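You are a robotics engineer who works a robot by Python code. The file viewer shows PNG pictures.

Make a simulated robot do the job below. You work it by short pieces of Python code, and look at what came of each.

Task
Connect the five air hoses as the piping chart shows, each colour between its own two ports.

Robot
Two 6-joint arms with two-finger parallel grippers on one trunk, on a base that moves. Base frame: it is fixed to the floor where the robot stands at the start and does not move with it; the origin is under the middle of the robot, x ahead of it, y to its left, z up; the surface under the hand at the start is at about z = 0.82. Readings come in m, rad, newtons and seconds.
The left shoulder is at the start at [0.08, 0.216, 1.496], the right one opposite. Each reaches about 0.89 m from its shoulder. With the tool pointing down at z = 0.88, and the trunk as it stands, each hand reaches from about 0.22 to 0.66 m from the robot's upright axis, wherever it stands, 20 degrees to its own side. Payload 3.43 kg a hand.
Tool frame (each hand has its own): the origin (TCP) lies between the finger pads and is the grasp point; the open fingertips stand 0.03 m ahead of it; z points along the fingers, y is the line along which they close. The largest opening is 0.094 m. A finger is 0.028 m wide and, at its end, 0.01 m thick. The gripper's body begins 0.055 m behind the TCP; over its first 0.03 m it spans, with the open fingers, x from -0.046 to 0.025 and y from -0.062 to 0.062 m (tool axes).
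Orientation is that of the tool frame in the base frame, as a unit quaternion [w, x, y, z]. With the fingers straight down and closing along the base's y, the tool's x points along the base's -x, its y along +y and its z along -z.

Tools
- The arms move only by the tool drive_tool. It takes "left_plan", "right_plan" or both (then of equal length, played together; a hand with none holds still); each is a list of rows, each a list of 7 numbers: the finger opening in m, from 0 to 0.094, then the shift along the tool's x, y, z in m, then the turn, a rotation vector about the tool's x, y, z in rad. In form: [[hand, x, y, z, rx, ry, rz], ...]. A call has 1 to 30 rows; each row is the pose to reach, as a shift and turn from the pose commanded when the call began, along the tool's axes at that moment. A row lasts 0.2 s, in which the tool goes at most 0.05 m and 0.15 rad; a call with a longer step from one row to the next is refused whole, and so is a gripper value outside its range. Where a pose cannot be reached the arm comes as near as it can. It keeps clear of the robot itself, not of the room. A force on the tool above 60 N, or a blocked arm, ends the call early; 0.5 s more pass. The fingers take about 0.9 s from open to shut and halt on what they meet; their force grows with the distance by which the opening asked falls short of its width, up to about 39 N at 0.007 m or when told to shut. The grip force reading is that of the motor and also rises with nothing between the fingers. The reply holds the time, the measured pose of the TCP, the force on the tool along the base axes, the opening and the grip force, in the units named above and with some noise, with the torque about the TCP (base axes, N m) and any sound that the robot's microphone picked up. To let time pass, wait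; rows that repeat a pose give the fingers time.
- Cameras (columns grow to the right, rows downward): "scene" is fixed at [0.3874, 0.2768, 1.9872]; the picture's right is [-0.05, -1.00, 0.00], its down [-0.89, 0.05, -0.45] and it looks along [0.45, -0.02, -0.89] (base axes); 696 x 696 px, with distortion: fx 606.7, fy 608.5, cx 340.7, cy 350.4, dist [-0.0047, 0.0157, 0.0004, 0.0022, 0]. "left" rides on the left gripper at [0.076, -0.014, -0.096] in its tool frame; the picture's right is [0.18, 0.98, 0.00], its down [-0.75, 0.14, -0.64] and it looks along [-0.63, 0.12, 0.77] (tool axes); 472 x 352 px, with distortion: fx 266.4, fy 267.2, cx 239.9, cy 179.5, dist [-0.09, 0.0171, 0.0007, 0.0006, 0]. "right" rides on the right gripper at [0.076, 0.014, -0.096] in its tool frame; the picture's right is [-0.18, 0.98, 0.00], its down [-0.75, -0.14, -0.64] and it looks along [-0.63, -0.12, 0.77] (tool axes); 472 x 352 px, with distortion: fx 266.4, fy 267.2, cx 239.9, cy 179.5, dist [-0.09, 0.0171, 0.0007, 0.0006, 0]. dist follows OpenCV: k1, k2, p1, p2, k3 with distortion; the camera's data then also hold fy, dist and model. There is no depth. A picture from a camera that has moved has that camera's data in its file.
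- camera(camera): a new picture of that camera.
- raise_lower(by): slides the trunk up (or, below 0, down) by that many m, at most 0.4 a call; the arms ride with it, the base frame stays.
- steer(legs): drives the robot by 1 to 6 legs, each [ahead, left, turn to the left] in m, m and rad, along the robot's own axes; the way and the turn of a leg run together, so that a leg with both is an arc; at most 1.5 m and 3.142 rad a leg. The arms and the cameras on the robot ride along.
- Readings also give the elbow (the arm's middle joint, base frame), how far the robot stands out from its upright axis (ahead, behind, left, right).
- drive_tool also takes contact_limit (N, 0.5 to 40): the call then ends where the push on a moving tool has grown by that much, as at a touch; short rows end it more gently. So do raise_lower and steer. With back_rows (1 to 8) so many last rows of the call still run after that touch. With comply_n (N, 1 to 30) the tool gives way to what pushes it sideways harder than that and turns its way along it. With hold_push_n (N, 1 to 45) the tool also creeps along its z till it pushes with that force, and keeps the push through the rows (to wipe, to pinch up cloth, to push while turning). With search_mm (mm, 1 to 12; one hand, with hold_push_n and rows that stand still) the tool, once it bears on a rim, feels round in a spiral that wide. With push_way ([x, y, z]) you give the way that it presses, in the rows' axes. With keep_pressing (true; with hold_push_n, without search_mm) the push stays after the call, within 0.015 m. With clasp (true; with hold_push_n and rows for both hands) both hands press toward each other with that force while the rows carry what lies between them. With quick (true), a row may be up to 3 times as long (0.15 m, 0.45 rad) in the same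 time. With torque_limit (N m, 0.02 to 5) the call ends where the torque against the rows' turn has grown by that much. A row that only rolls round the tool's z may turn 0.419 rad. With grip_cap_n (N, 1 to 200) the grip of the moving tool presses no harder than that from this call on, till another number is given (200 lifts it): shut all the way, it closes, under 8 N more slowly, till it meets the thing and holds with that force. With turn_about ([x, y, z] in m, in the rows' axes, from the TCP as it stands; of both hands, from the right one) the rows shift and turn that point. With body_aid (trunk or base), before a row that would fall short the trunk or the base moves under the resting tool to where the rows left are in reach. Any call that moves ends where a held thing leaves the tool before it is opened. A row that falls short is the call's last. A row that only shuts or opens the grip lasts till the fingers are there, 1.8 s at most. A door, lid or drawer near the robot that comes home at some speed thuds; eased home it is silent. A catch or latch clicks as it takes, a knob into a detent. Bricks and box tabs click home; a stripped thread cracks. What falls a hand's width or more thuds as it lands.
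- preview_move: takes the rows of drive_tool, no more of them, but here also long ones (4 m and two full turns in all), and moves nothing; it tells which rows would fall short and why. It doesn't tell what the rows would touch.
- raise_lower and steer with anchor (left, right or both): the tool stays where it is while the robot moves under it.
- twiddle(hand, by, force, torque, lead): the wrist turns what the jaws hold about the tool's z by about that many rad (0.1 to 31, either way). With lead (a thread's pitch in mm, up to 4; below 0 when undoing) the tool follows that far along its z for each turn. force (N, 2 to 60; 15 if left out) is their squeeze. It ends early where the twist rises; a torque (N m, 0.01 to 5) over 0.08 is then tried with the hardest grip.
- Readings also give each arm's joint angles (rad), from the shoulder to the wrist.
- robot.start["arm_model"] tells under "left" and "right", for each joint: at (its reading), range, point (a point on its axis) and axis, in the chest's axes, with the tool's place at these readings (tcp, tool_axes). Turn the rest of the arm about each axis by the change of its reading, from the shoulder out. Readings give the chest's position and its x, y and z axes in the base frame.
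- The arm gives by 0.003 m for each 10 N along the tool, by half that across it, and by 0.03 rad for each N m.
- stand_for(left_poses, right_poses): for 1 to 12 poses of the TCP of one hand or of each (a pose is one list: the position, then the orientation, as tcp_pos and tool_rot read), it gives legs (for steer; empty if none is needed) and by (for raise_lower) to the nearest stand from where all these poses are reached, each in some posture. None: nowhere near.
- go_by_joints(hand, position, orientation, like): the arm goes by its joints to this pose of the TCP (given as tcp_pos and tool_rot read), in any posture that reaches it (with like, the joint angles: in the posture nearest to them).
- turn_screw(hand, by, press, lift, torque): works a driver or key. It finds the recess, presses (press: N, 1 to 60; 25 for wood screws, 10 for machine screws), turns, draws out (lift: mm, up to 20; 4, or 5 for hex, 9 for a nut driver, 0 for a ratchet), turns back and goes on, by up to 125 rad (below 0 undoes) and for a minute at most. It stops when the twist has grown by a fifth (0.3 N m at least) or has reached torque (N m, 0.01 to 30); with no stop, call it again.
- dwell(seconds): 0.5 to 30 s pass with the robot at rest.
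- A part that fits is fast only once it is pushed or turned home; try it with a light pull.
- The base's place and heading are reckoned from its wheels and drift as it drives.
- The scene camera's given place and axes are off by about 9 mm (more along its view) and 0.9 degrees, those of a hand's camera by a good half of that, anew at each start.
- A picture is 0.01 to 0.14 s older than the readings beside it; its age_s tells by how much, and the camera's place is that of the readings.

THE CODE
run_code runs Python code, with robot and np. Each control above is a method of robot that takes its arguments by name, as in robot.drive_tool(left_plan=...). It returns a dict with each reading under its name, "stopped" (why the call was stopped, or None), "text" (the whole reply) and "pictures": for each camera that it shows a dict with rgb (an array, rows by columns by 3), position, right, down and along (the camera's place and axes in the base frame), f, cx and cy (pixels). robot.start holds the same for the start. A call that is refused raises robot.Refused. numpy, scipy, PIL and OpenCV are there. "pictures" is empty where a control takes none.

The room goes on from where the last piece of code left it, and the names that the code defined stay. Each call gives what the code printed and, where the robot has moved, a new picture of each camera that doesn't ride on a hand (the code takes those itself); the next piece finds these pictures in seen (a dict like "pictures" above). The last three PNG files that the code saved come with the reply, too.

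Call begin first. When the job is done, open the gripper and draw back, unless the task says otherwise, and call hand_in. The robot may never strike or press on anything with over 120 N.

Request:
begin()

```text
The code runs in /workdir/runs/start0.
clock: 0.0
left_tcp_pos: [0.459, 0.4196, 1.0005]
left_tool_rot: [0.0, -0.001, 1.0, 0.0]
left_ft_force: [0.0, 0.0, -0.2]
left_ft_torque: [-0.03, 0.0, 0.04]
left_finger_gap: 0.0942
left_grip_force: 0.1
left_joint angles: [0.492, 0.218, 0.0, 1.641, 0.0, -1.861, -0.492]
left_elbow: [0.1804, 0.2737, 1.148]
right_tcp_pos: [0.635, -0.0611, 1.1448]
right_tool_rot: [0.001, 0.0, 1.0, -0.001]
right_ft_force: [0.2, -0.1, -0.2]
right_ft_torque: [0.02, 0.02, 0.01]
right_finger_gap: 0.0939
right_grip_force: 0.0
right_joint angles: [-0.272, 0.74, 0.0, 1.258, 0.0, -1.998, 0.272]
right_elbow: [0.3425, -0.1433, 1.2529]
trunk travel left (down, up): [-0.827, 0.013]
robot x, y, heading: [0.0032, -0.0015, 0.004]
stands out: [0.684, 0.332, 0.481, 0.304]
chest position: [0.0, -0.0002, 1.4952]
chest axes: [[1.0, 0.0, -0.0003], [0.0, 1.0, -0.0001], [0.0003, 0.0001, 1.0]]
at 0 s; pictures: scene
```

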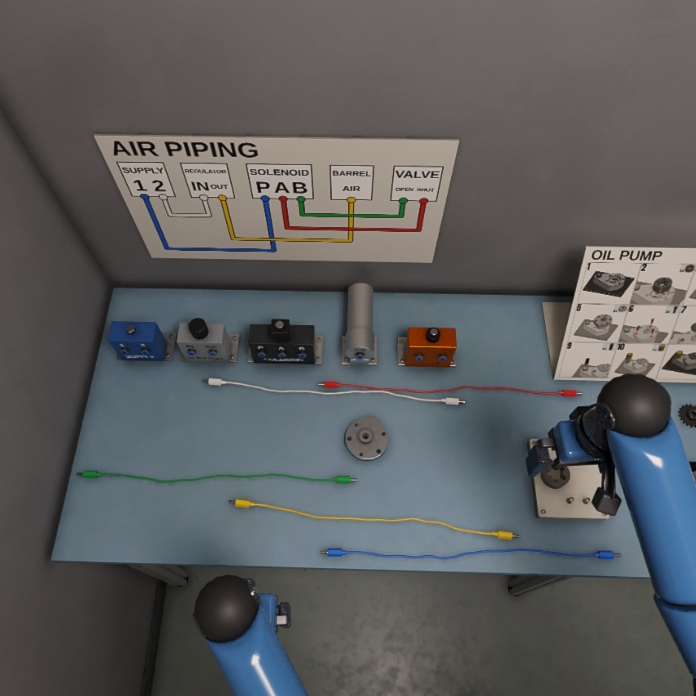

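```python
from PIL import Image
import cv2, json
print(robot.start.keys())
print(json.dumps(robot.start['arm_model'],default=lambda x:x.tolist()))
p=robot.start['pictures']['scene']
print({k:v for k,v in p.items() if k!='rgb'})
def save(im,name,crop=None,s=1):
    if crop: im=im[crop[1]:crop[3],crop[0]:crop[2]]
    if s!=1: im=cv2.resize(im,None,fx=s,fy=s,interpolation=cv2.INTER_CUBIC)
    Image.fromarray(im).save(name)
save(p['rgb'],'a.png',(85,125,485,415),3)
l=robot.camera(camera='left');r=robot.camera(camera='right')
print(l['text'])
save(l['pictures']['left']['rgb'],'l.png',s=2);save(r['pictures']['right']['rgb'],'r.png',s=2)
print({k:v for k,v in l['pictures']['left'].items() if k!='rgb'})
```

```text
dict_keys(['stopped', 'text', 'clock', 'left_tcp_pos', 'left_tool_rot', 'left_ft_force', 'left_ft_torque', 'left_finger_gap', 'left_grip_force', 'left_joint angles', 'left_elbow', 'right_tcp_pos', 'right_tool_rot', 'right_ft_force', 'right_ft_torque', 'right_finger_gap', 'right_grip_force', 'right_joint angles', 'right_elbow', 'trunk travel left (down, up)', 'robot x, y, heading', 'stands out', 'chest position', 'chest axes', 'pictures', 'arm_model'])
{"left": {"at": [0.49288, 0.21904, 0.0, 1.64113, 0.0, -1.86, -0.49288], "range": [[-1.8675, 1.8675], [-1.15192, 2.16421], [0.0, 0.0], [0.03491, 2.56563], [-2.86234, 2.86234], [-2.00713, 2.00713], [-3.00197, 3.00197]], "point": [[0.0796, 0.2155, 0.1021], [0.0796, 0.2155, 0.0002], [0.1004, 0.2267, -0.1059], [0.1809, 0.2699, -0.3455], [0.276, 0.321, -0.3519], [0.4583, 0.4189, -0.2903], [0.4583, 0.4189, -0.3603]], "axis": [[-0.0003, -0.0001, 1.0], [0.4731, -0.881, 0.0001], [0.0, 0.0, 0.0], [0.4731, -0.881, 0.0001], [-0.8443, -0.4535, -0.2855], [0.4732, -0.881, 0.0], [-0.0002, -0.0001, 1.0]], "slides": [false, false, false,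 false, false, false, false], "tcp": [0.4584, 0.4189, -0.4953], "tool_axes": [[-1.0, 0.0, -0.0002], [0.0, 1.0, 0.0001], [0.0002, 0.0001, -1.0]]}, "right": {"at": [-0.27227, 0.74002, 0.0, 1.25873, -0.00017, -1.99875, 0.2721], "range": [[-1.8675, 1.8675], [-1.15192, 2.16421], [0.0, 0.0], [0.03491, 2.56563], [-2.86234, 2.86234], [-2.00713, 2.00713], [-3.00197, 3.00197]], "point": [[0.0796, -0.2158, 0.1021], [0.0796, -0.2157, 0.0002], [0.1503, -0.196, -0.0801], [0.3414, -0.1426, -0.2424], [0.4452, -0.1136, -0.2338], [0.6344, -0.0608, -0.1441], [0.6345, -0.0608, -0.2141]], "axis": [[0.0003, 0.0001, -1.0], [0.269, -0.9632, 0.0], [0.0, 0.0, 0.0], [0.269, -0.9632, 0.0], [0.8761, 0.2447, 0.4154], [0.2689, -0.9632, 0.0001], [0.0003, 0.0, -1.0]], "slides": [false, false, false, false, false, false, false], "tcp": [0.6345, -0.0608, -0.3491], "tool_axes": [[-1.0, -0.0002, -0.0003], [-0.0002, 1.0, 0.0], [0.0003, 0.0, -1.0]]}}
{'position': array([0.3874, 0.2768, 1.9872]), 'right': array([-0.0537, -0.9986,  0.    ]), 'down': array([-0.8924,  0.048 , -0.4487]), 'along': array([ 0.448 , -0.0241, -0.8937]), 'f': 606.7, 'cx': 340.7, 'cy': 350.4, 'fy': 608.5, 'dist': array([-0.0047,  0.0157,  0.0004,  0.0022,  0.    ]), 'model': 'radial', 'age_s': 0.12}
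taken
{'position': array([0.3831, 0.404 , 1.0959]), 'right': array([-1.843e-01,  9.829e-01, -1.000e-04]), 'down': array([0.7529, 0.1413, 0.6428]), 'along': array([ 0.6318,  0.1184, -0.766 ]), 'f': 266.4, 'cx': 239.9, 'cy': 179.5, 'fy': 267.2, 'dist': array([-0.09  ,  0.0171,  0.0007,  0.0006,  0.    ]), 'model': 'radial', 'age_s': 0.091}
at 0 s; pictures: a.png, l.png, r.png
```

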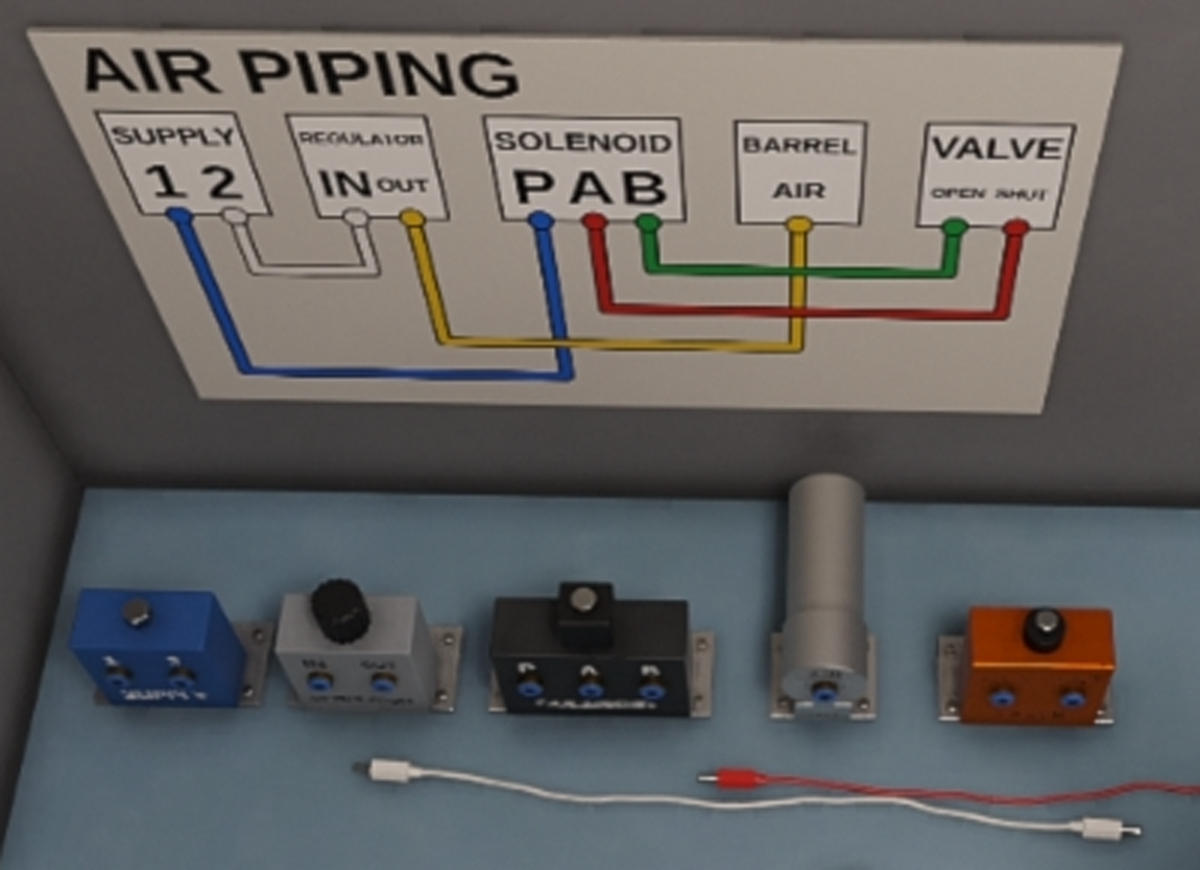

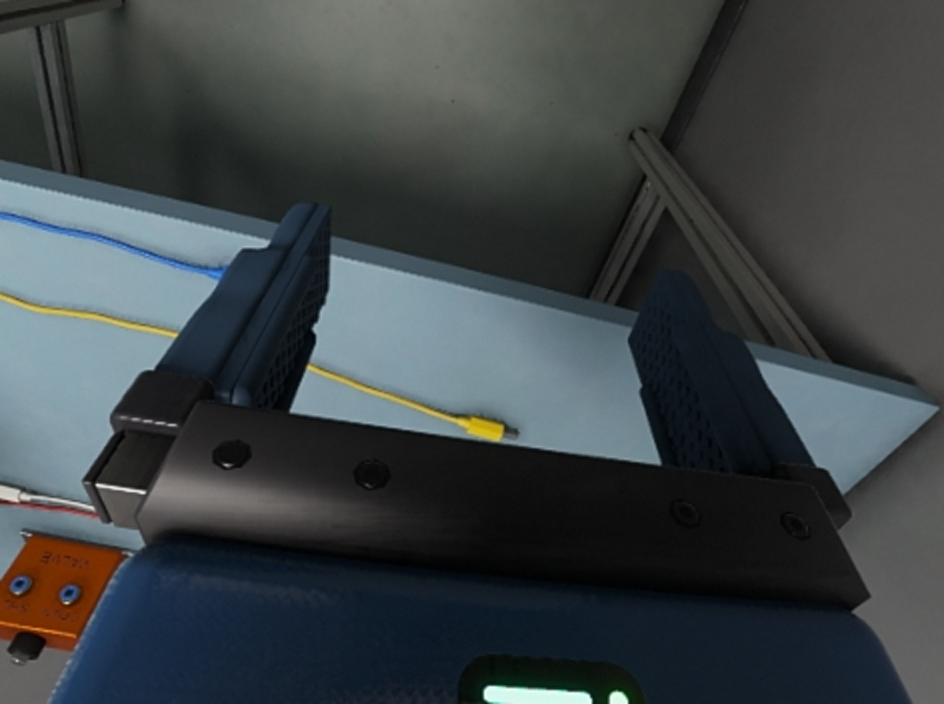

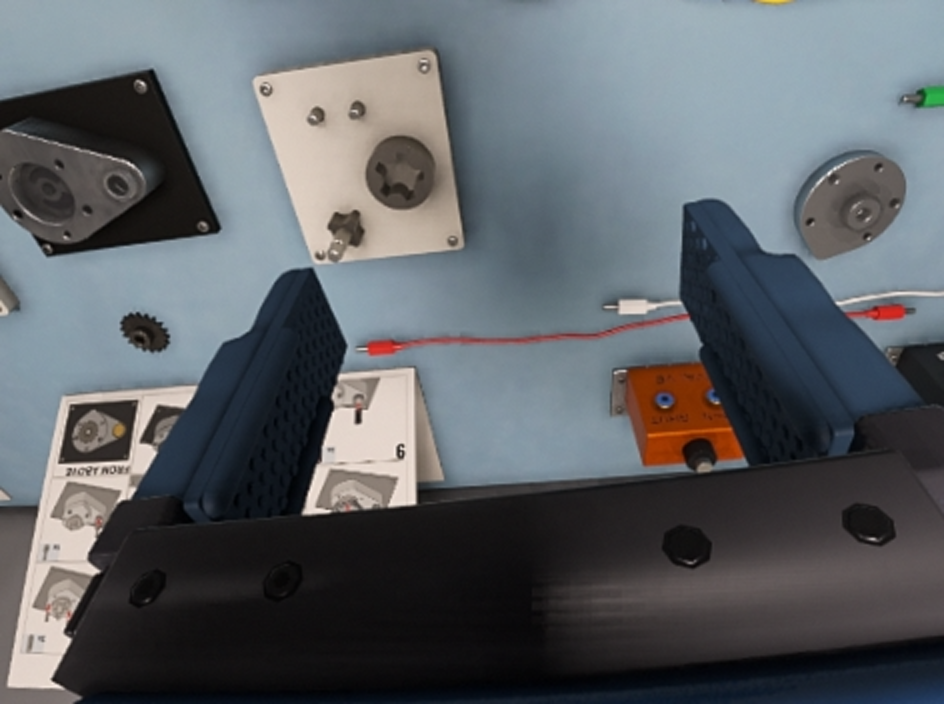

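```python
from scipy.spatial.transform import Rotation as Rot
def Kof(p): return np.array([[p['f'],0,p['cx']],[0,p['fy'],p['cy']],[0,0,1.]])
def Rc(p):
    M=np.array([p['right'],p['down'],p['along']]).T
    u,s,vt=np.linalg.svd(M); return u@vt
def ray(p,u,v):
    n=cv2.undistortPointsIter(np.array([[[u,v]]],float),Kof(p),np.array(p['dist']),None,None,(3,50,1e-9))[0,0]
    d=Rc(p)@np.array([n[0],n[1],1.]); return np.array(p['position']),d/np.linalg.norm(d)
def onz(p,u,v,z):
    o,d=ray(p,u,v); return o+d*(z-o[2])/d[2]
def proj(p,X):
    X=np.atleast_2d(np.array(X,float)); c=(X-p['position'])@Rc(p)
    return cv2.projectPoints(c,np.zeros(3),np.zeros(3),Kof(p),np.array(p['dist']))[0][:,0]
def tri(obs):
    A=np.zeros((3,3));b=np.zeros(3)
    for p,u,v in obs:
        o,d=ray(p,u,v);M=np.eye(3)-np.outer(d,d);A+=M;b+=M@o
    X=np.linalg.solve(A,b)
    return X,[np.round(proj(p,X)[0]-[u,v],1) for p,u,v in obs]
np.set_printoptions(precision=4,suppress=True,linewidth=160)
S0=robot.start['pictures']['scene']
for n,(u,v) in dict(gL=(90,474),gR=(343,480),yL=(243,503),yR=(506,535),bL=(335,552),bR=(605,555),wL=(215,382),wR=(452,401),rL=(331,384),rR=(569,393),disc=(367,438),
   cFL=(52,559),cBL=(113,288),cFR=(640,577),cBR=(560,297),supF=(140,360),regF=(205,361),solF=(283,363),barF=(359,365),valF=(430,367)).items():
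    print(n,onz(S0,u,v,0.825))
L0=l['pictures']['left'];R0=r['pictures']['right']
print(tri([(S0,243,503),(L0,486/2,429/2)]))
print(tri([(S0,569,393),(R0,382/2,347/2)]))
print(tri([(S0,452,401),(R0,632/2,306/2)]))
print('shut',tri([(S0,85+1073/3,125+698/3),(R0,665/2,400/2),(L0,20/2,585/2)]))
print('open',tri([(S0,85+1001/3,125+697/3),(L0,69/2,595/2)]))
save(S0['rgb'],'a.png',(95,275,295,400),6)
save(S0['rgb'],'b.png',(285,275,485,415),6)
```

```text
gL [0.7281 0.7483 0.825 ]
gR [0.6902 0.2562 0.825 ]
yL [0.6562 0.449  0.825 ]
yR [ 0.5714 -0.0403  0.825 ]
bL [0.5579 0.2784 0.825 ]
bR [ 0.527  -0.2145  0.825 ]
wL [0.9106 0.512  0.825 ]
wR [0.8419 0.0233 0.825 ]
rL [0.893  0.2699 0.825 ]
rR [ 0.8466 -0.2203  0.825 ]
disc [0.7722 0.2035 0.825 ]
cFL [0.5731 0.7971 0.825 ]
cBL [1.1553 0.7524 0.825 ]
cFR [ 0.4865 -0.2676  0.825 ]
cBR [ 1.077  -0.2517  0.825 ]
supF [0.9703 0.674  0.825 ]
regF [0.9605 0.5352 0.825 ]
solF [0.9468 0.3694 0.825 ]
barF [0.9335 0.2086 0.825 ]
valF [0.9208 0.0592 0.825 ]
(array([0.6514, 0.4524, 0.8445]), [array([-3.4,  0.4]), array([-4.5, -0.7])])
(array([ 0.815, -0.182,  0.901]), [array([-2.8,  0.9]), array([-2.9,  1.6])])
(array([0.8237, 0.0329, 0.8776]), [array([ 0.7, -1.2]), array([ 0.8, -1.5])])
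shut (array([0.9211, 0.053 , 0.883 ]), [array([-5.9, -3.1]), array([-4.2, -5.6]), array([-5.4,  3.5])])
open (array([0.9259, 0.0956, 0.8736]), [array([-3.6, -1.9]), array([-4.1, -1.9])])
at 0 s; pictures: a.png, b.png
```

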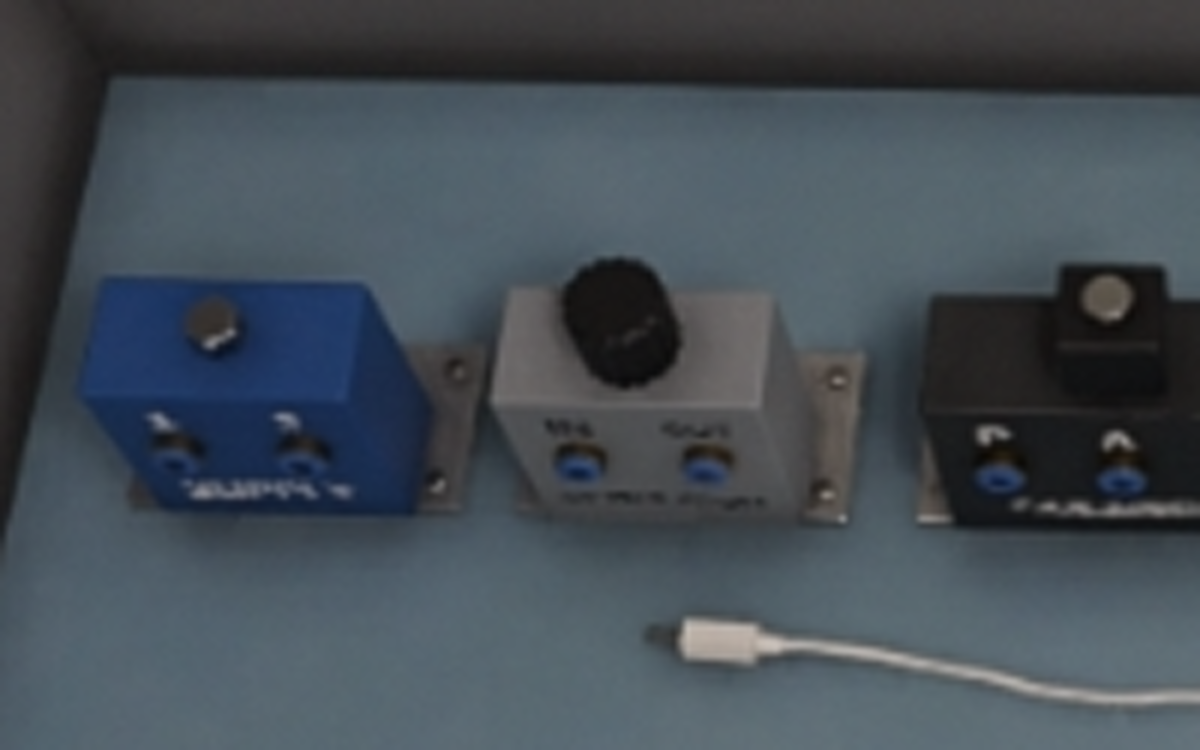

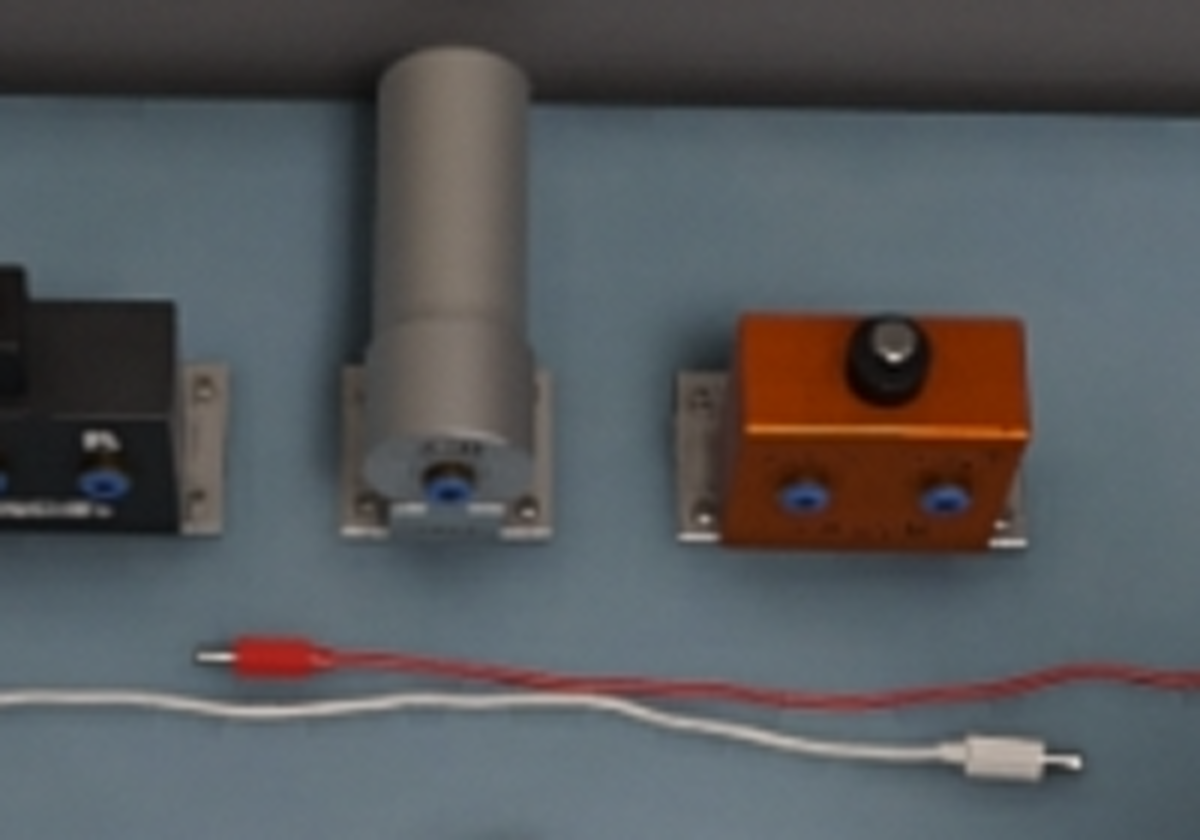

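```python
ST=dict(robot.start)
def upd(r):
    for k,v in r.items():
        if k not in('pictures',): ST[k]=v
    return r
def q2R(q): return Rot.from_quat([q[1],q[2],q[3],q[0]]).as_matrix()
def R2q(R):
    q=Rot.from_matrix(R).as_quat(); return [float(q[3]),float(q[0]),float(q[1]),float(q[2])]
def pose(h): return np.array(ST[h+'_tcp_pos'],float),q2R(ST[h+'_tool_rot'])
def Rz(a): return Rot.from_euler('z',a).as_matrix()
def Rtool(yaw,pitch,flip=False):
    # fingers point along heading yaw(deg), pitch(deg) from straight down; camera behind (flip: ahead)
    t=np.radians(pitch)
    z=np.array([np.sin(t),0,-np.cos(t)]);x=np.array([-np.cos(t),0,-np.sin(t)])
    if flip:x=-x
    return Rz(np.radians(yaw))@np.array([x,np.cross(z,x),z]).T
GAP={'left':0.094,'right':0.094}
def brief(r):
    s='t=%.1f stopped=%s'%(r['clock'],r['stopped'])
    for h in('left','right'):
        s+='\n %s p=%s F=%s T=%s gap=%.4f g=%.1f'%(h,np.array(r[h+'_tcp_pos']),r[h+'_ft_force'],r[h+'_ft_torque'],r[h+'_finger_gap'],r[h+'_grip_force'])
    print(s)
for pit in (0,20,30):
  for P in ([0.95,0.67,0.89],[0.91,0.37,0.89]):
    r=robot.stand_for(left_poses=[P+R2q(Rtool(-4.6,pit))]); print(pit,P,r['text'])
print(r.keys())
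```

```text
0 [0.95, 0.67, 0.89] legs: [[0.375, 0.3, 0.0]]
by: -0.2
0 [0.91, 0.37, 0.89] legs: [[0.375, 0.15, 0.0]]
by: -0.1
20 [0.95, 0.67, 0.89] legs: [[0.375, 0.225, 0.0]]
by: -0.2
20 [0.91, 0.37, 0.89] legs: [[0.3, 0.0, 0.0]]
by: -0.2
30 [0.95, 0.67, 0.89] legs: [[0.3, 0.3, 0.0]]
by: -0.2
30 [0.91, 0.37, 0.89] legs: [[0.3, 0.075, 0.0]]
by: -0.1
dict_keys(['stopped', 'text', 'legs', 'by', 'pictures'])
at 0 s; pictures: scene
```

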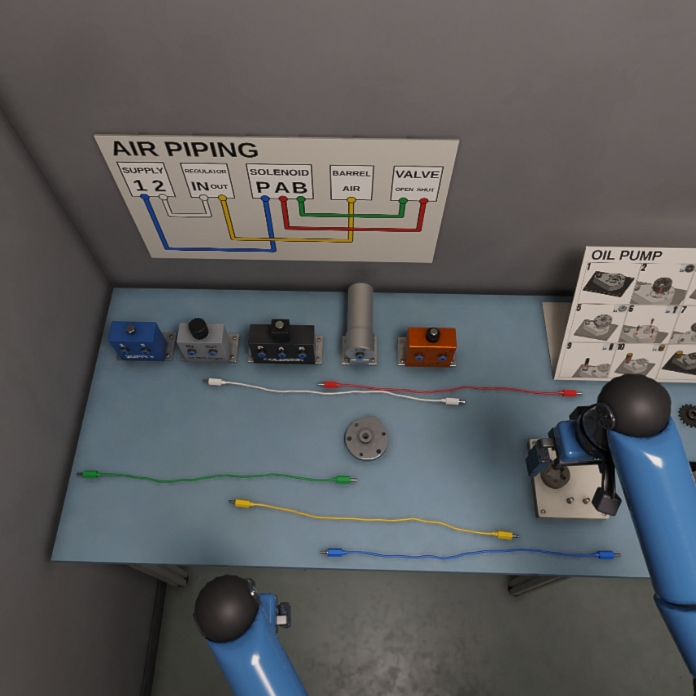

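```python
from scipy.optimize import least_squares
AM=robot.start['arm_model']
def fk(h,q):
    m=AM[h];T=np.eye(4);pts=[]
    for i in range(7):
        a=np.array(m['axis'][i],float);p=np.array(m['point'][i],float)
        pts.append(T[:3,:3]@p+T[:3,3])
        if np.linalg.norm(a)<.1: continue
        R=Rot.from_rotvec(a/np.linalg.norm(a)*(q[i]-m['at'][i])).as_matrix()
        M=np.eye(4);M[:3,:3]=R;M[:3,3]=p-R@p;T=T@M
    return T[:3,:3]@np.array(m['tcp'])+T[:3,3],T[:3,:3]@np.array(m['tool_axes']).T,pts
def ik(h,P,R,base=None,chz=None,q0=None):
    if base is None: base=ST['robot x, y, heading']
    if chz is None: chz=ST['chest position'][2]
    B=Rz(base[2]);Pc=B.T@(np.array(P)-[base[0],base[1],chz]);Rc_=B.T@R
    idx=[0,1,3,4,5,6];rg=np.array(AM[h]['range'])[idx]
    q0=np.array(ST[h+'_joint angles'] if q0 is None else q0,float)
    def full(x):
        q=np.zeros(7);q[idx]=x;return q
    def f(x):
        p,r,_=fk(h,full(x));return np.r_[p-Pc,0.2*Rot.from_matrix(r.T@Rc_).as_rotvec()]
    s=least_squares(f,np.clip(q0[idx],rg[:,0]+1e-3,rg[:,1]-1e-3),bounds=(rg[:,0],rg[:,1]))
    q=full(s.x);pts=fk(h,q)[2]
    return q,np.linalg.norm(s.fun),B@pts[3]+[base[0],base[1],chz]
def rows_to(h,P,R,n,gap):
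    p0,R0=pose(h);d=R0.T@(np.array(P)-p0);rv=Rot.from_matrix(R0.T@R).as_rotvec()
    return [[float(gap)]+[float(x) for x in np.r_[d*k/n,rv*k/n]] for k in range(1,n+1)]
def nsteps(h,P,R,step,rstep):
    p0,R0=pose(h)
    return int(max(1,np.ceil(np.linalg.norm(np.array(P)-p0)/step),np.ceil(np.linalg.norm(Rot.from_matrix(R0.T@R).as_rotvec())/rstep)))
def move(step=0.03,rstep=0.11,show=True,left=None,right=None,**kw):
    T={h:t for h,t in(('left',left),('right',right)) if t is not None}
    T={h:(np.array(t[0],float),t[1] if t[1] is not None else pose(h)[1]) for h,t in T.items()}
    n=min(30,max(nsteps(h,*t,step,rstep) for h,t in T.items()))
    pl={h+'_plan':rows_to(h,*t,n,GAP[h]) for h,t in T.items()}
    r=upd(robot.drive_tool(**pl,**kw))
    for h,t in T.items():
        p,R=pose(h)
        if show or r['stopped']: print(h,'p',p,'err mm',np.round((p-t[0])*1e3,1),'deg %.1f'%np.degrees(np.linalg.norm(Rot.from_matrix(R.T@t[1]).as_rotvec())),'F',r[h+'_ft_force'],'gap',r[h+'_finger_gap'],'q',r[h+'_joint angles'],'stopped',r['stopped'])
    return r
PICS=[]
def cam(h,name=None,s=2,crop=None):
    p=robot.camera(camera=h)['pictures'][h]
    if h!='scene': p['tcp']=pose(h);p['hand']=h;p['base']=list(ST['robot x, y, heading'])
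    p['id']=len(PICS);PICS.append(p)
    if name: save(p['rgb'],name,crop,s)
    print('pic',h,p['id'])
    return p
r=move(left=([0.60,0.45,0.96],Rtool(0,0)))
print(r['text'])
cam('left','l.png')
```

```text
left p [0.5995 0.4486 0.9584] err mm [-0.5 -1.4 -1.6] deg 0.1 F [-0.2, 1.0, 0.8] gap 0.0942 q [0.424, 0.686, 0.0, 0.764, 0.0, -1.454, -0.422] stopped None
clock: 1.6
left_tcp_pos: [0.5995, 0.4486, 0.9584]
left_tool_rot: [0.0, -0.001, 1.0, 0.0]
left_ft_force: [-0.2, 1.0, 0.8]
left_ft_torque: [0.03, 0.03, 0.0]
left_finger_gap: 0.0942
left_grip_force: 0.0
left_joint angles: [0.424, 0.686, 0.0, 0.764, 0.0, -1.454, -0.422]
left_elbow: [0.3147, 0.3238, 1.2384]
right_tcp_pos: [0.6351, -0.0611, 1.1446]
right_tool_rot: [0.001, 0.0, 1.0, -0.001]
right_ft_force: [-0.3, -0.6, 1.0]
right_ft_torque: [0.01, -0.02, 0.01]
right_finger_gap: 0.0939
right_grip_force: 0.2
right_joint angles: [-0.272, 0.74, 0.0, 1.257, 0.0, -1.997, 0.272]
right_elbow: [0.3437, -0.1421, 1.2523]
left joints allow a turn about the tool's z of: [2.443, -3.316]
trunk travel left (down, up): [-0.827, 0.013]
robot x, y, heading: [0.0032, -0.0015, 0.004]
stands out: [0.684, 0.332, 0.511, 0.304]
chest position: [-0.0002, -0.0003, 1.4952]
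chest axes: [[1.0, 0.0, -0.0001], [0.0, 1.0, 0.0], [0.0001, 0.0, 1.0]]
pic left 0
at 2 s; pictures: scene, l.png
```

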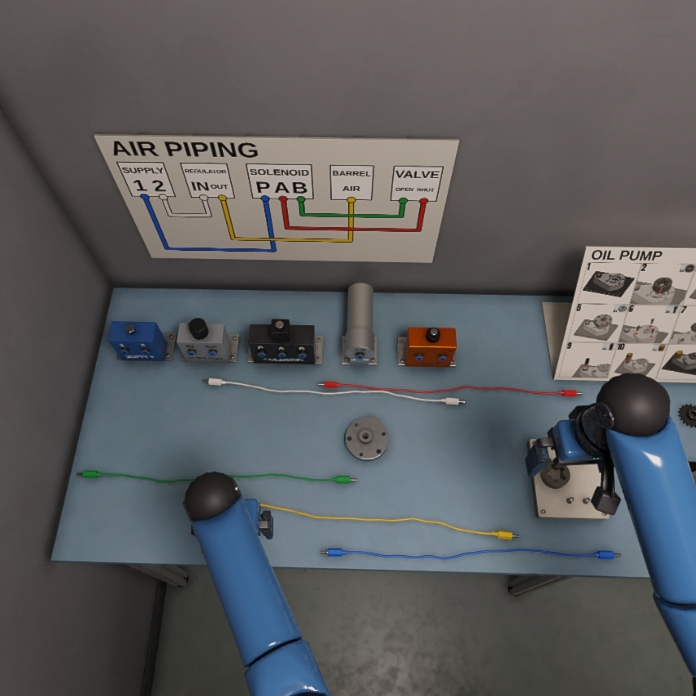

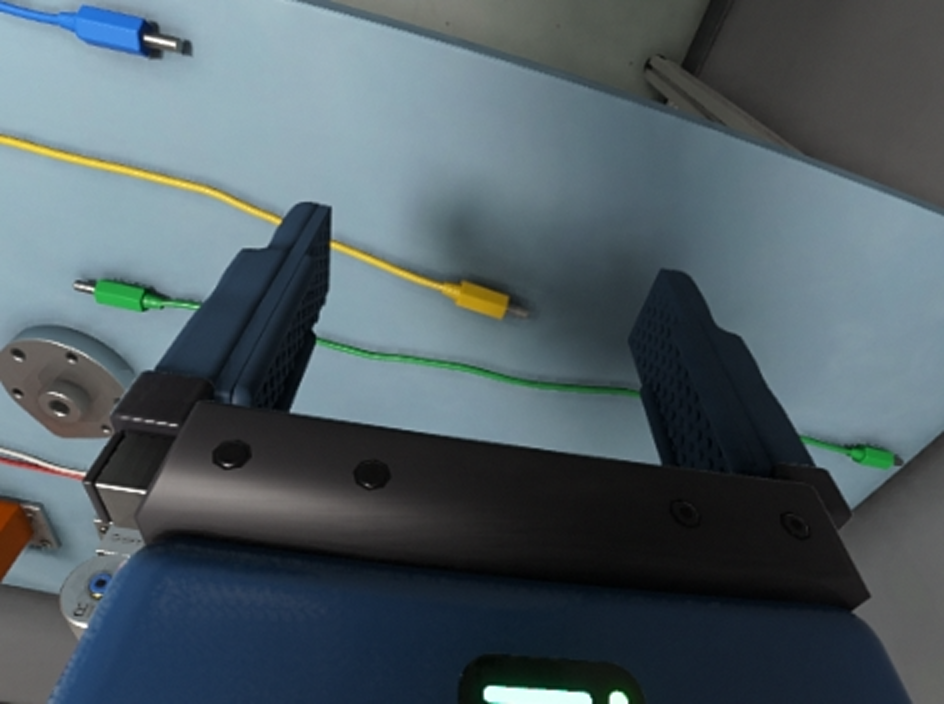

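```python
move(left=([0.47,0.25,1.02],Rtool(-80,0)))
cam('left','l1.png')
move(left=([0.47,0.25,1.02],Rtool(-130,10)))
cam('left','l2.png')
```

```text
left p [0.4695 0.2519 1.0214] err mm [-0.5  1.9  1.4] deg 0.3 F [1.0, -0.4, 0.1] gap 0.0942 q [0.091, 0.126, 0.0, 1.829, 0.003, -1.953, -1.489] stopped None
pic left 1
left p [0.4703 0.2486 1.0185] err mm [ 0.3 -1.4 -1.5] deg 14.3 F [0.1, -0.2, 1.1] gap 0.0942 q [0.136, 0.171, 0.0, 1.758, 0.103, -2.012, -2.119] stopped None
pic left 2
at 7 s; pictures: scene, l1.png, l2.png
```

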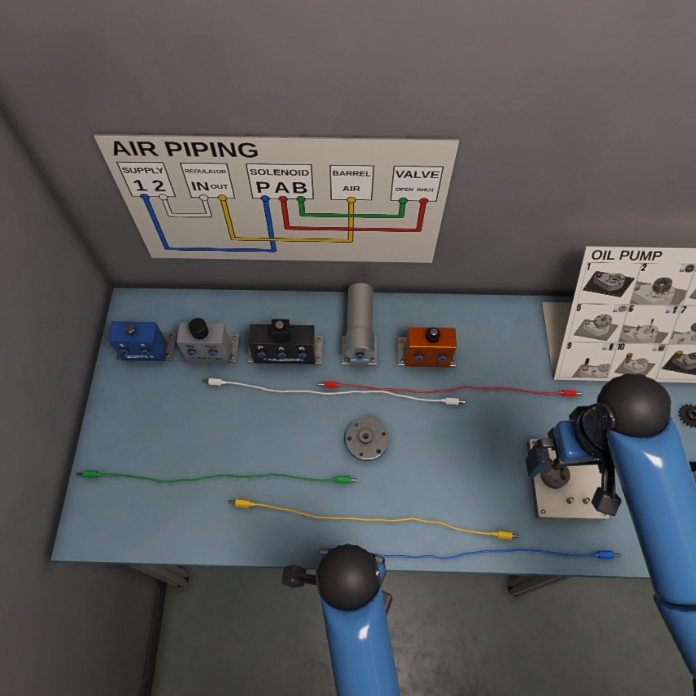

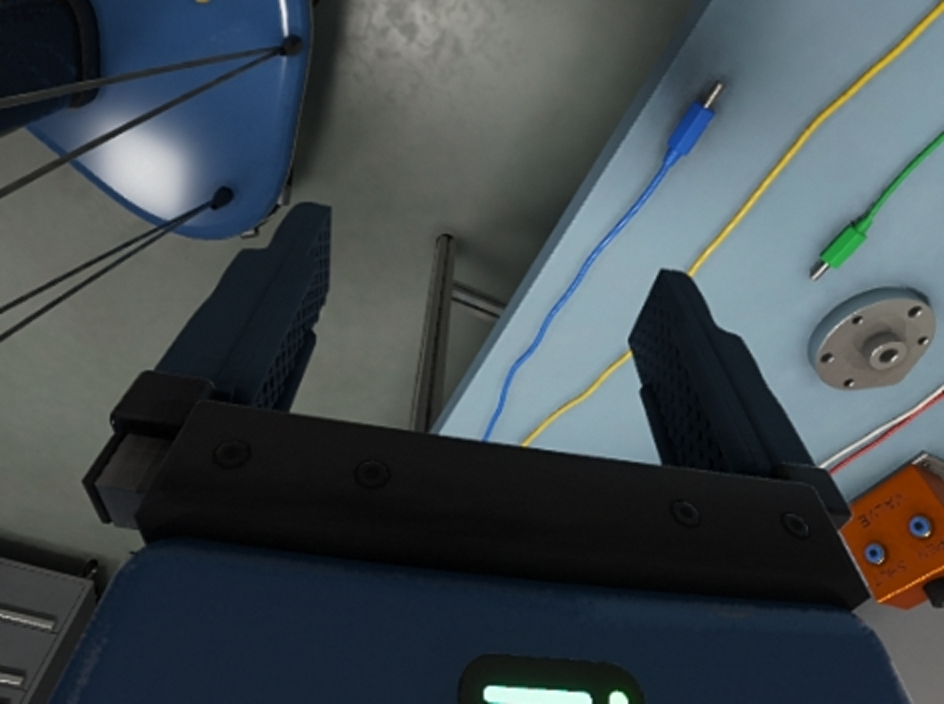

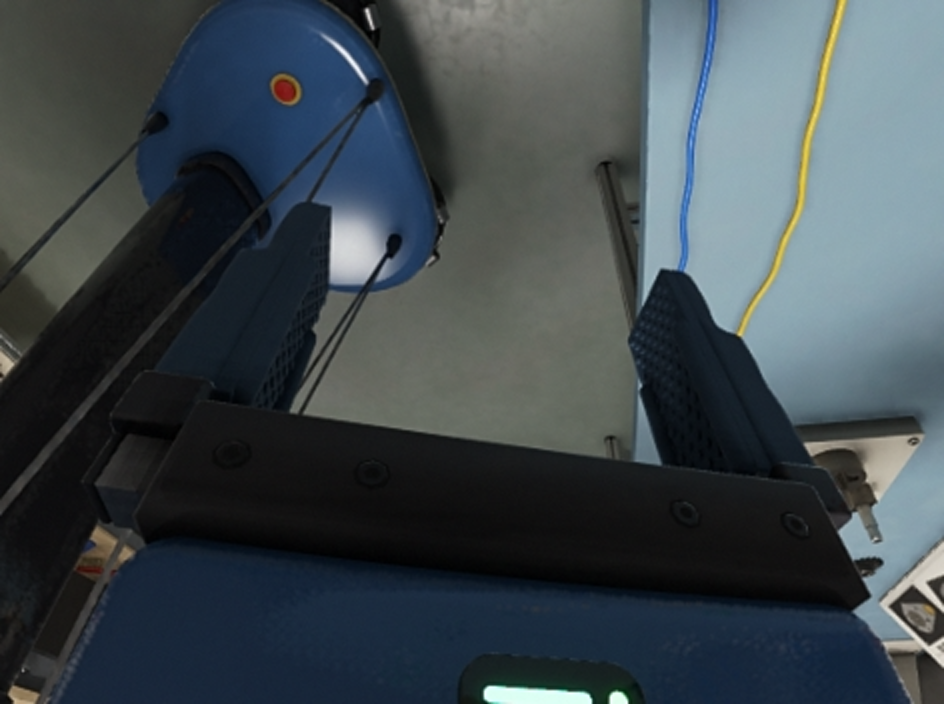

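```python
P0,P1,P2=PICS[:3]
print('leg right foot',onz(P1,445/2,236/2,0),onz(P2,604/2,165/2,0),'other',onz(P2,612/2,440/2,0))
print('leg left foot',onz(L0,636/2,132/2,0),onz(P0,652/2,62/2,0),onz(S0,180,582,0),onz(S0,515,590,0))
for z in(0,0.1,0.2,0.3):
    print(z,'base front',onz(P1,310/2,60/2,z),onz(P1,290/2,190/2,z),onz(P2,445/2,210/2,z),onz(P2,378/2,20/2,z),'anchor',onz(P1,290/2,46/2,z),onz(P2,374/2,90/2,z),onz(P2,394/2,243/2,z))
print('blue tip',tri([(P0,187/2,46/2),(P1,720/2,83/2)]))
print('green tip',tri([(P0,75/2,286/2),(P1,812/2,276/2)]))
print('disc hole',tri([(P0,59/2,406/2),(P1,886/2,354/2),(R0,862/2,215/2)]))
print('yellow',tri([(P0,483/2,300/2),(L0,486/2,429/2)]))
print('edge',onz(P2,645/2,10/2,.82),onz(P2,640/2,280/2,.82),onz(P0,400/2,22/2,.82),onz(P0,900/2,195/2,.82),onz(L0,938/2,405/2,.82),onz(L0,850/2,490/2,.82))
```

```text
leg right foot [ 0.5682 -0.2391  0.    ] [ 0.5699 -0.2519  0.    ] other [ 0.4897 -1.2975  0.    ]
leg left foot [0.6436 0.7728 0.    ] [0.6454 0.7728 0.    ] [0.6157 0.7611 0.    ] [ 0.5393 -0.264   0.    ]
0 base front [0.2076 0.0278 0.    ] [ 0.2115 -0.2489  0.    ] [ 0.196 -0.276  0.   ] [0.1993 0.1429 0.    ] anchor [0.1668 0.04   0.    ] [0.1417 0.0247 0.    ] [ 0.0432 -0.3333  0.    ]
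0.1 base front [0.2286 0.0543 0.1   ] [ 0.2322 -0.1976  0.1   ] [ 0.2233 -0.2209  0.1   ] [0.2263 0.1601 0.1   ] anchor [0.1915 0.0654 0.1   ] [0.1739 0.0526 0.1   ] [ 0.0844 -0.273   0.1   ]
0.2 base front [0.2496 0.0808 0.2   ] [ 0.2528 -0.1463  0.2   ] [ 0.2506 -0.1658  0.2   ] [0.2533 0.1773 0.2   ] anchor [0.2161 0.0909 0.2   ] [0.2061 0.0805 0.2   ] [ 0.1255 -0.2127  0.2   ]
0.3 base front [0.2706 0.1074 0.3   ] [ 0.2735 -0.095   0.3   ] [ 0.2779 -0.1107  0.3   ] [0.2803 0.1945 0.3   ] anchor [0.2408 0.1163 0.3   ] [0.2383 0.1084 0.3   ] [ 0.1666 -0.1524  0.3   ]
blue tip (array([0.5863, 0.3117, 0.7995]), [array([-3.4,  5.4]), array([-2.7, -4.3])])
green tip (array([0.7204, 0.2317, 0.8063]), [array([-1.1,  2.8]), array([-1.8, -1.8])])
disc hole (array([0.7835, 0.2217, 0.8475]), [array([-5.3,  4.9]), array([ 4.4, -4.3]), array([-3.6, -3.3])])
yellow (array([0.6729, 0.4637, 0.8245]), [array([-0.7,  0. ]), array([ 0.5, -0. ])])
edge [0.544  0.2562 0.82  ] [0.5305 0.0947 0.82  ] [0.5551 0.4093 0.82  ] [0.5777 0.6503 0.82  ] [0.5903 0.8067 0.82  ] [0.7001 0.8035 0.82  ]
at 7 s; pictures: none, as the robot has not moved
```

```python
move(left=([0.47,0.25,1.05],Rtool(-60,10)))
move(left=([0.50,0.22,1.08],Rtool(0,20)),right=([0.50,-0.22,1.08],Rtool(0,20)))
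r=upd(robot.steer(legs=[[0.0,0.27,0.0]]));print(r['stopped'],r['robot x, y, heading'])
r=upd(robot.steer(legs=[[0.0,0.0,-0.08],[0.25,0,0]]));print(r['text'])
cam('left','l.png');cam('right','r.png')
```

```text
left p [0.4703 0.2513 1.05  ] err mm [0.3 1.3 0. ] deg 0.2 F [-0.2, -0.7, 0.6] gap 0.0942 q [0.178, 0.115, 0.0, 1.93, 0.182, -1.981, -1.147] stopped None
left p [0.5005 0.2187 1.0797] err mm [ 0.5 -1.3 -0.3] deg 0.7 F [-0.3, 0.4, -1.0] gap 0.0942 q [0.009, 0.063, 0.0, 2.065, -0.002, -1.772, -0.014] stopped None
right p [ 0.4982 -0.2204  1.0814] err mm [-1.8 -0.4  1.4] deg 0.3 F [-0.1, -0.1, 0.7] gap 0.0939 q [0.014, 0.066, 0.0, 2.07, 0.007, -1.789, -0.007] stopped None
None [-0.0007, 0.2656, -0.003]
clock: 17.3
left_tcp_pos: [0.7646, 0.4178, 1.0806]
left_tool_rot: [0.177, 0.048, 0.983, -0.005]
left_ft_force: [0.3, -0.3, -0.3]
left_ft_torque: [0.0, 0.01, 0.02]
left_finger_gap: 0.0942
left_grip_force: 0.2
left_joint angles: [0.009, 0.063, 0.0, 2.066, 0.0, -1.773, -0.016]
left_elbow: [0.4077, 0.4467, 1.1346]
right_tcp_pos: [0.7271, -0.0191, 1.0825]
right_tool_rot: [0.172, 0.047, 0.984, -0.008]
right_ft_force: [-0.5, 0.6, 0.6]
right_ft_torque: [-0.01, 0.0, -0.01]
right_finger_gap: 0.0939
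right_grip_force: 0.0
right_joint angles: [0.014, 0.068, 0.0, 2.068, 0.005, -1.791, -0.007]
right_elbow: [0.3704, 0.0147, 1.1371]
trunk travel left (down, up): [-0.827, 0.013]
robot x, y, heading: [0.2475, 0.2466, -0.088]
stands out: [0.523, 0.41, 0.356, 0.357]
chest position: [0.2469, 0.244, 1.496]
chest axes: [[0.996, -0.0888, 0.0007], [0.0888, 0.996, 0.0], [-0.0007, 0.0, 1.0]]
pic left 3
pic right 4
at 17 s; pictures: scene, l.png, r.png
```

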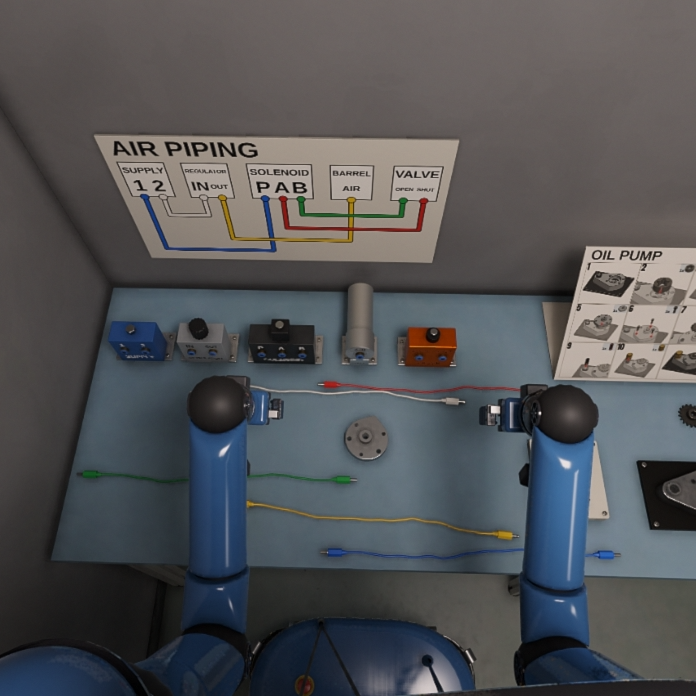

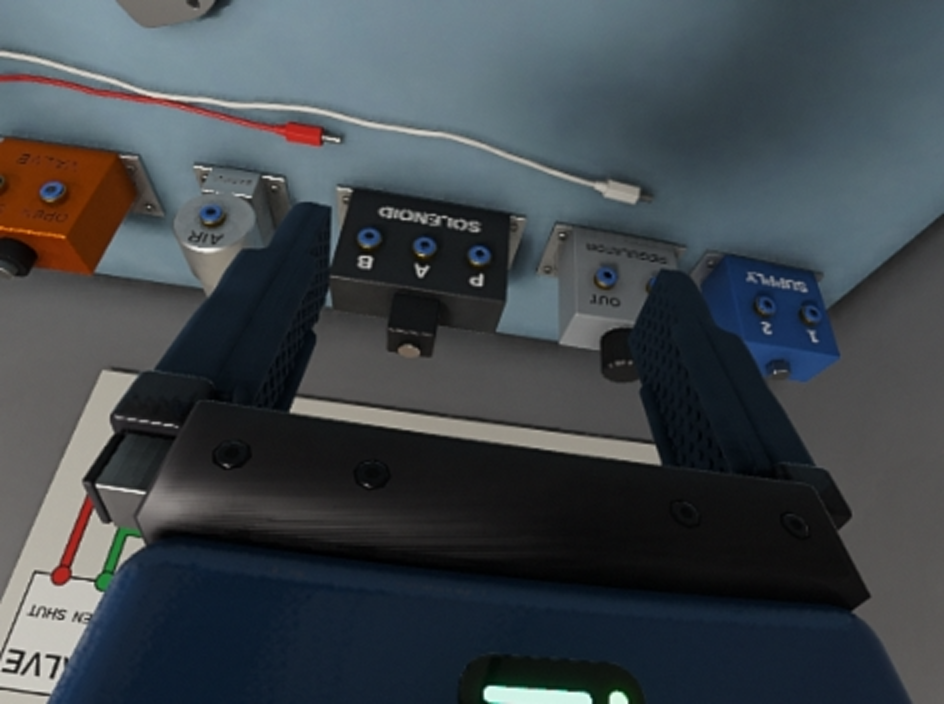

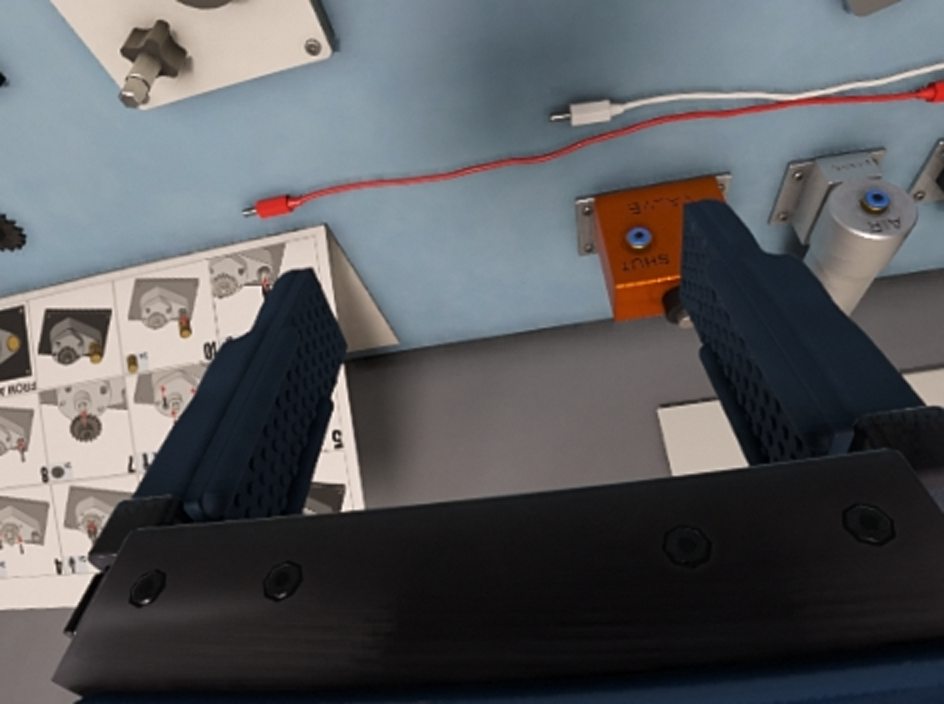

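```python
def sheet(ps,name,cols=3,s=1):
    ims=[p['rgb'] if isinstance(p,dict) else p for p in ps]
    while len(ims)%cols: ims.append(np.zeros_like(ims[0]))
    save(np.vstack([np.hstack(ims[i:i+cols]) for i in range(0,len(ims),cols)]),name,s=s)
r=upd(robot.raise_lower(by=-0.06))
LP=[([0.82,0.40,0.96],-5,25),([0.82,0.50,0.95],-45,20),([0.82,0.36,0.96],35,20),([0.85,0.52,0.95],10,30),([0.78,0.48,0.95],-10,35),([0.84,0.34,1.0],-25,10),([0.80,0.30,0.96],-5,25),([0.80,0.42,1.05],60,10),([0.80,0.45,1.05],-70,10)]
for P,y,pt in LP: 
    q,e,el=ik('left',P,Rtool(y,pt));print(P,y,pt,np.round(q,2),round(e,4),el)
```

```text
[0.82, 0.4, 0.96] -5 25 [-0.03  0.11  0.    1.78 -0.01 -1.45  0.03] 0.0 [0.4226 0.445  1.082 ]
[0.82, 0.5, 0.95] -45 20 [ 0.31  0.23  0.    1.61  0.29 -1.64 -0.96] 0.0 [0.4622 0.4803 1.0937]
[0.82, 0.36, 0.96] 35 20 [-0.22  0.24  0.    1.62 -0.28 -1.65  0.87] 0.0 [0.4632 0.4164 1.0952]
[0.85, 0.52, 0.95] 10 30 [ 0.21  0.15  0.    1.68 -0.03 -1.3   0.06] 0.0 [0.4344 0.4648 1.0848]
[0.78, 0.48, 0.95] -10 35 [ 0.23 -0.09  0.    1.91  0.19 -1.24 -0.33] 0.0 [0.3508 0.4549 1.0737]
[0.84, 0.34, 1.0] -25 10 [-0.12  0.37  0.    1.6   0.04 -1.8  -0.21] 0.0 [0.5074 0.4196 1.1133]
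[0.8, 0.3, 0.96] -5 25 [-0.29  0.13  0.    1.76 -0.12 -1.46  0.28] 0.0 [0.4225 0.4237 1.0831]
[0.8, 0.42, 1.05] 60 10 [-0.06  0.31  0.    1.83 -0.19 -2.01  1.1 ] 0.0144 [0.4893 0.4326 1.1038]
[0.8, 0.45, 1.05] -70 10 [ 0.16  0.31  0.    1.82  0.2  -2.01 -1.19] 0.0169 [0.4902 0.464  1.1037]
at 19 s; pictures: scene
```

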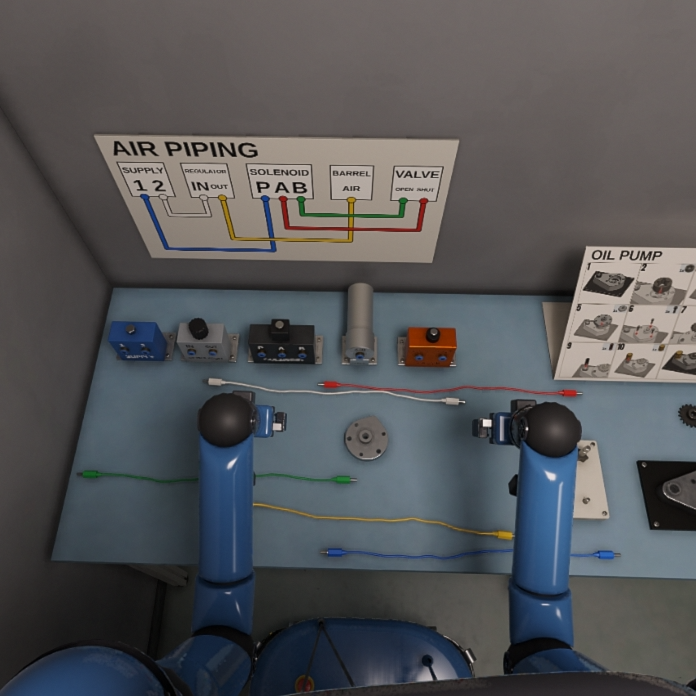

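```python
LP=[([0.82,0.40,0.96],-5,25),([0.82,0.50,0.95],-45,20),([0.85,0.52,0.95],10,30),([0.78,0.48,0.95],-10,35),([0.88,0.60,0.93],-5,25),([0.82,0.36,0.96],35,20),([0.84,0.42,1.0],70,12),([0.84,0.34,1.0],-25,10),([0.80,0.30,0.96],-5,25),([0.87,0.38,0.92],-5,25),([0.84,0.45,1.0],-75,12),([0.78,0.45,1.0],-5,20)]
CL=[]
for P,y,pt in LP:
    move(left=(P,Rtool(y,pt)));upd(robot.dwell(seconds=0.5));CL.append(cam('left'))
sheet(CL,'a.png')
```

```text
left p [0.8197 0.399  0.9586] err mm [-0.3 -1.  -1.4] deg 0.2 F [0.0, 0.9, -0.4] gap 0.0942 q [-0.026, 0.105, 0.0, 1.78, -0.01, -1.45, 0.024] stopped None
pic left 5
left p [0.8196 0.5015 0.9506] err mm [-0.4  1.5  0.6] deg 0.2 F [-0.1, 0.7, -0.2] gap 0.0942 q [0.323, 0.227, 0.0, 1.62, 0.302, -1.653, -0.965] stopped None
pic left 6
left p [0.8515 0.5208 0.9513] err mm [1.5 0.8 1.3] deg 0.5 F [0.7, -1.0, 0.3] gap 0.0942 q [0.211, 0.145, 0.0, 1.679, -0.035, -1.304, 0.054] stopped None
pic left 7
left p [0.7804 0.4794 0.9494] err mm [ 0.4 -0.6 -0.6] deg 0.4 F [0.1, 0.3, 0.4] gap 0.0942 q [0.241, -0.098, 0.0, 1.916, 0.199, -1.234, -0.337] stopped None
pic left 8
left p [0.88   0.6008 0.9279] err mm [ 0.   0.8 -2.1] deg 0.4 F [0.0, -0.6, 0.0] gap 0.0942 q [0.424, 0.333, 0.0, 1.375, 0.182, -1.316, -0.436] stopped None
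pic left 9
left p [0.818  0.3589 0.9604] err mm [-2.  -1.1  0.4] deg 0.1 F [-0.2, -0.8, 0.7] gap 0.0942 q [-0.223, 0.232, 0.0, 1.639, -0.279, -1.653, 0.873] stopped None
pic left 10
left p [0.8423 0.4201 1.001 ] err mm [2.3 0.1 1. ] deg 0.5 F [-0.2, 0.1, -0.3] gap 0.0942 q [-0.063, 0.398, 0.0, 1.552, -0.223, -1.899, 1.299] stopped None
pic left 11
left p [0.8384 0.339  0.9994] err mm [-1.6 -1.  -0.6] deg 0.3 F [0.4, 1.1, 0.3] gap 0.0942 q [-0.12, 0.358, 0.0, 1.616, 0.044, -1.805, -0.216] stopped None
pic left 12
left p [0.7992 0.3005 0.9602] err mm [-0.8  0.5  0.2] deg 0.3 F [0.6, 0.0, -0.3] gap 0.0942 q [-0.29, 0.115, 0.0, 1.773, -0.126, -1.47, 0.281] stopped None
pic left 13
left p [0.8705 0.3816 0.9202] err mm [0.5 1.6 0.2] deg 0.1 F [0.1, -0.2, -0.4] gap 0.0942 q [-0.056, 0.239, 0.0, 1.482, -0.026, -1.286, 0.059] stopped None
pic left 14
left p [0.8398 0.4484 0.9996] err mm [-0.2 -1.6 -0.4] deg 0.4 F [-0.6, -0.3, 0.2] gap 0.0942 q [0.166, 0.391, 0.0, 1.562, 0.215, -1.901, -1.309] stopped None
pic left 15
left p [0.7797 0.4504 1.0008] err mm [-0.3  0.4  0.8] deg 0.4 F [0.0, 1.1, 0.0] gap 0.0942 q [0.106, 0.073, 0.0, 1.977, 0.044, -1.705, -0.098] stopped None
pic left 16
at 49 s; pictures: scene, a.png
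```

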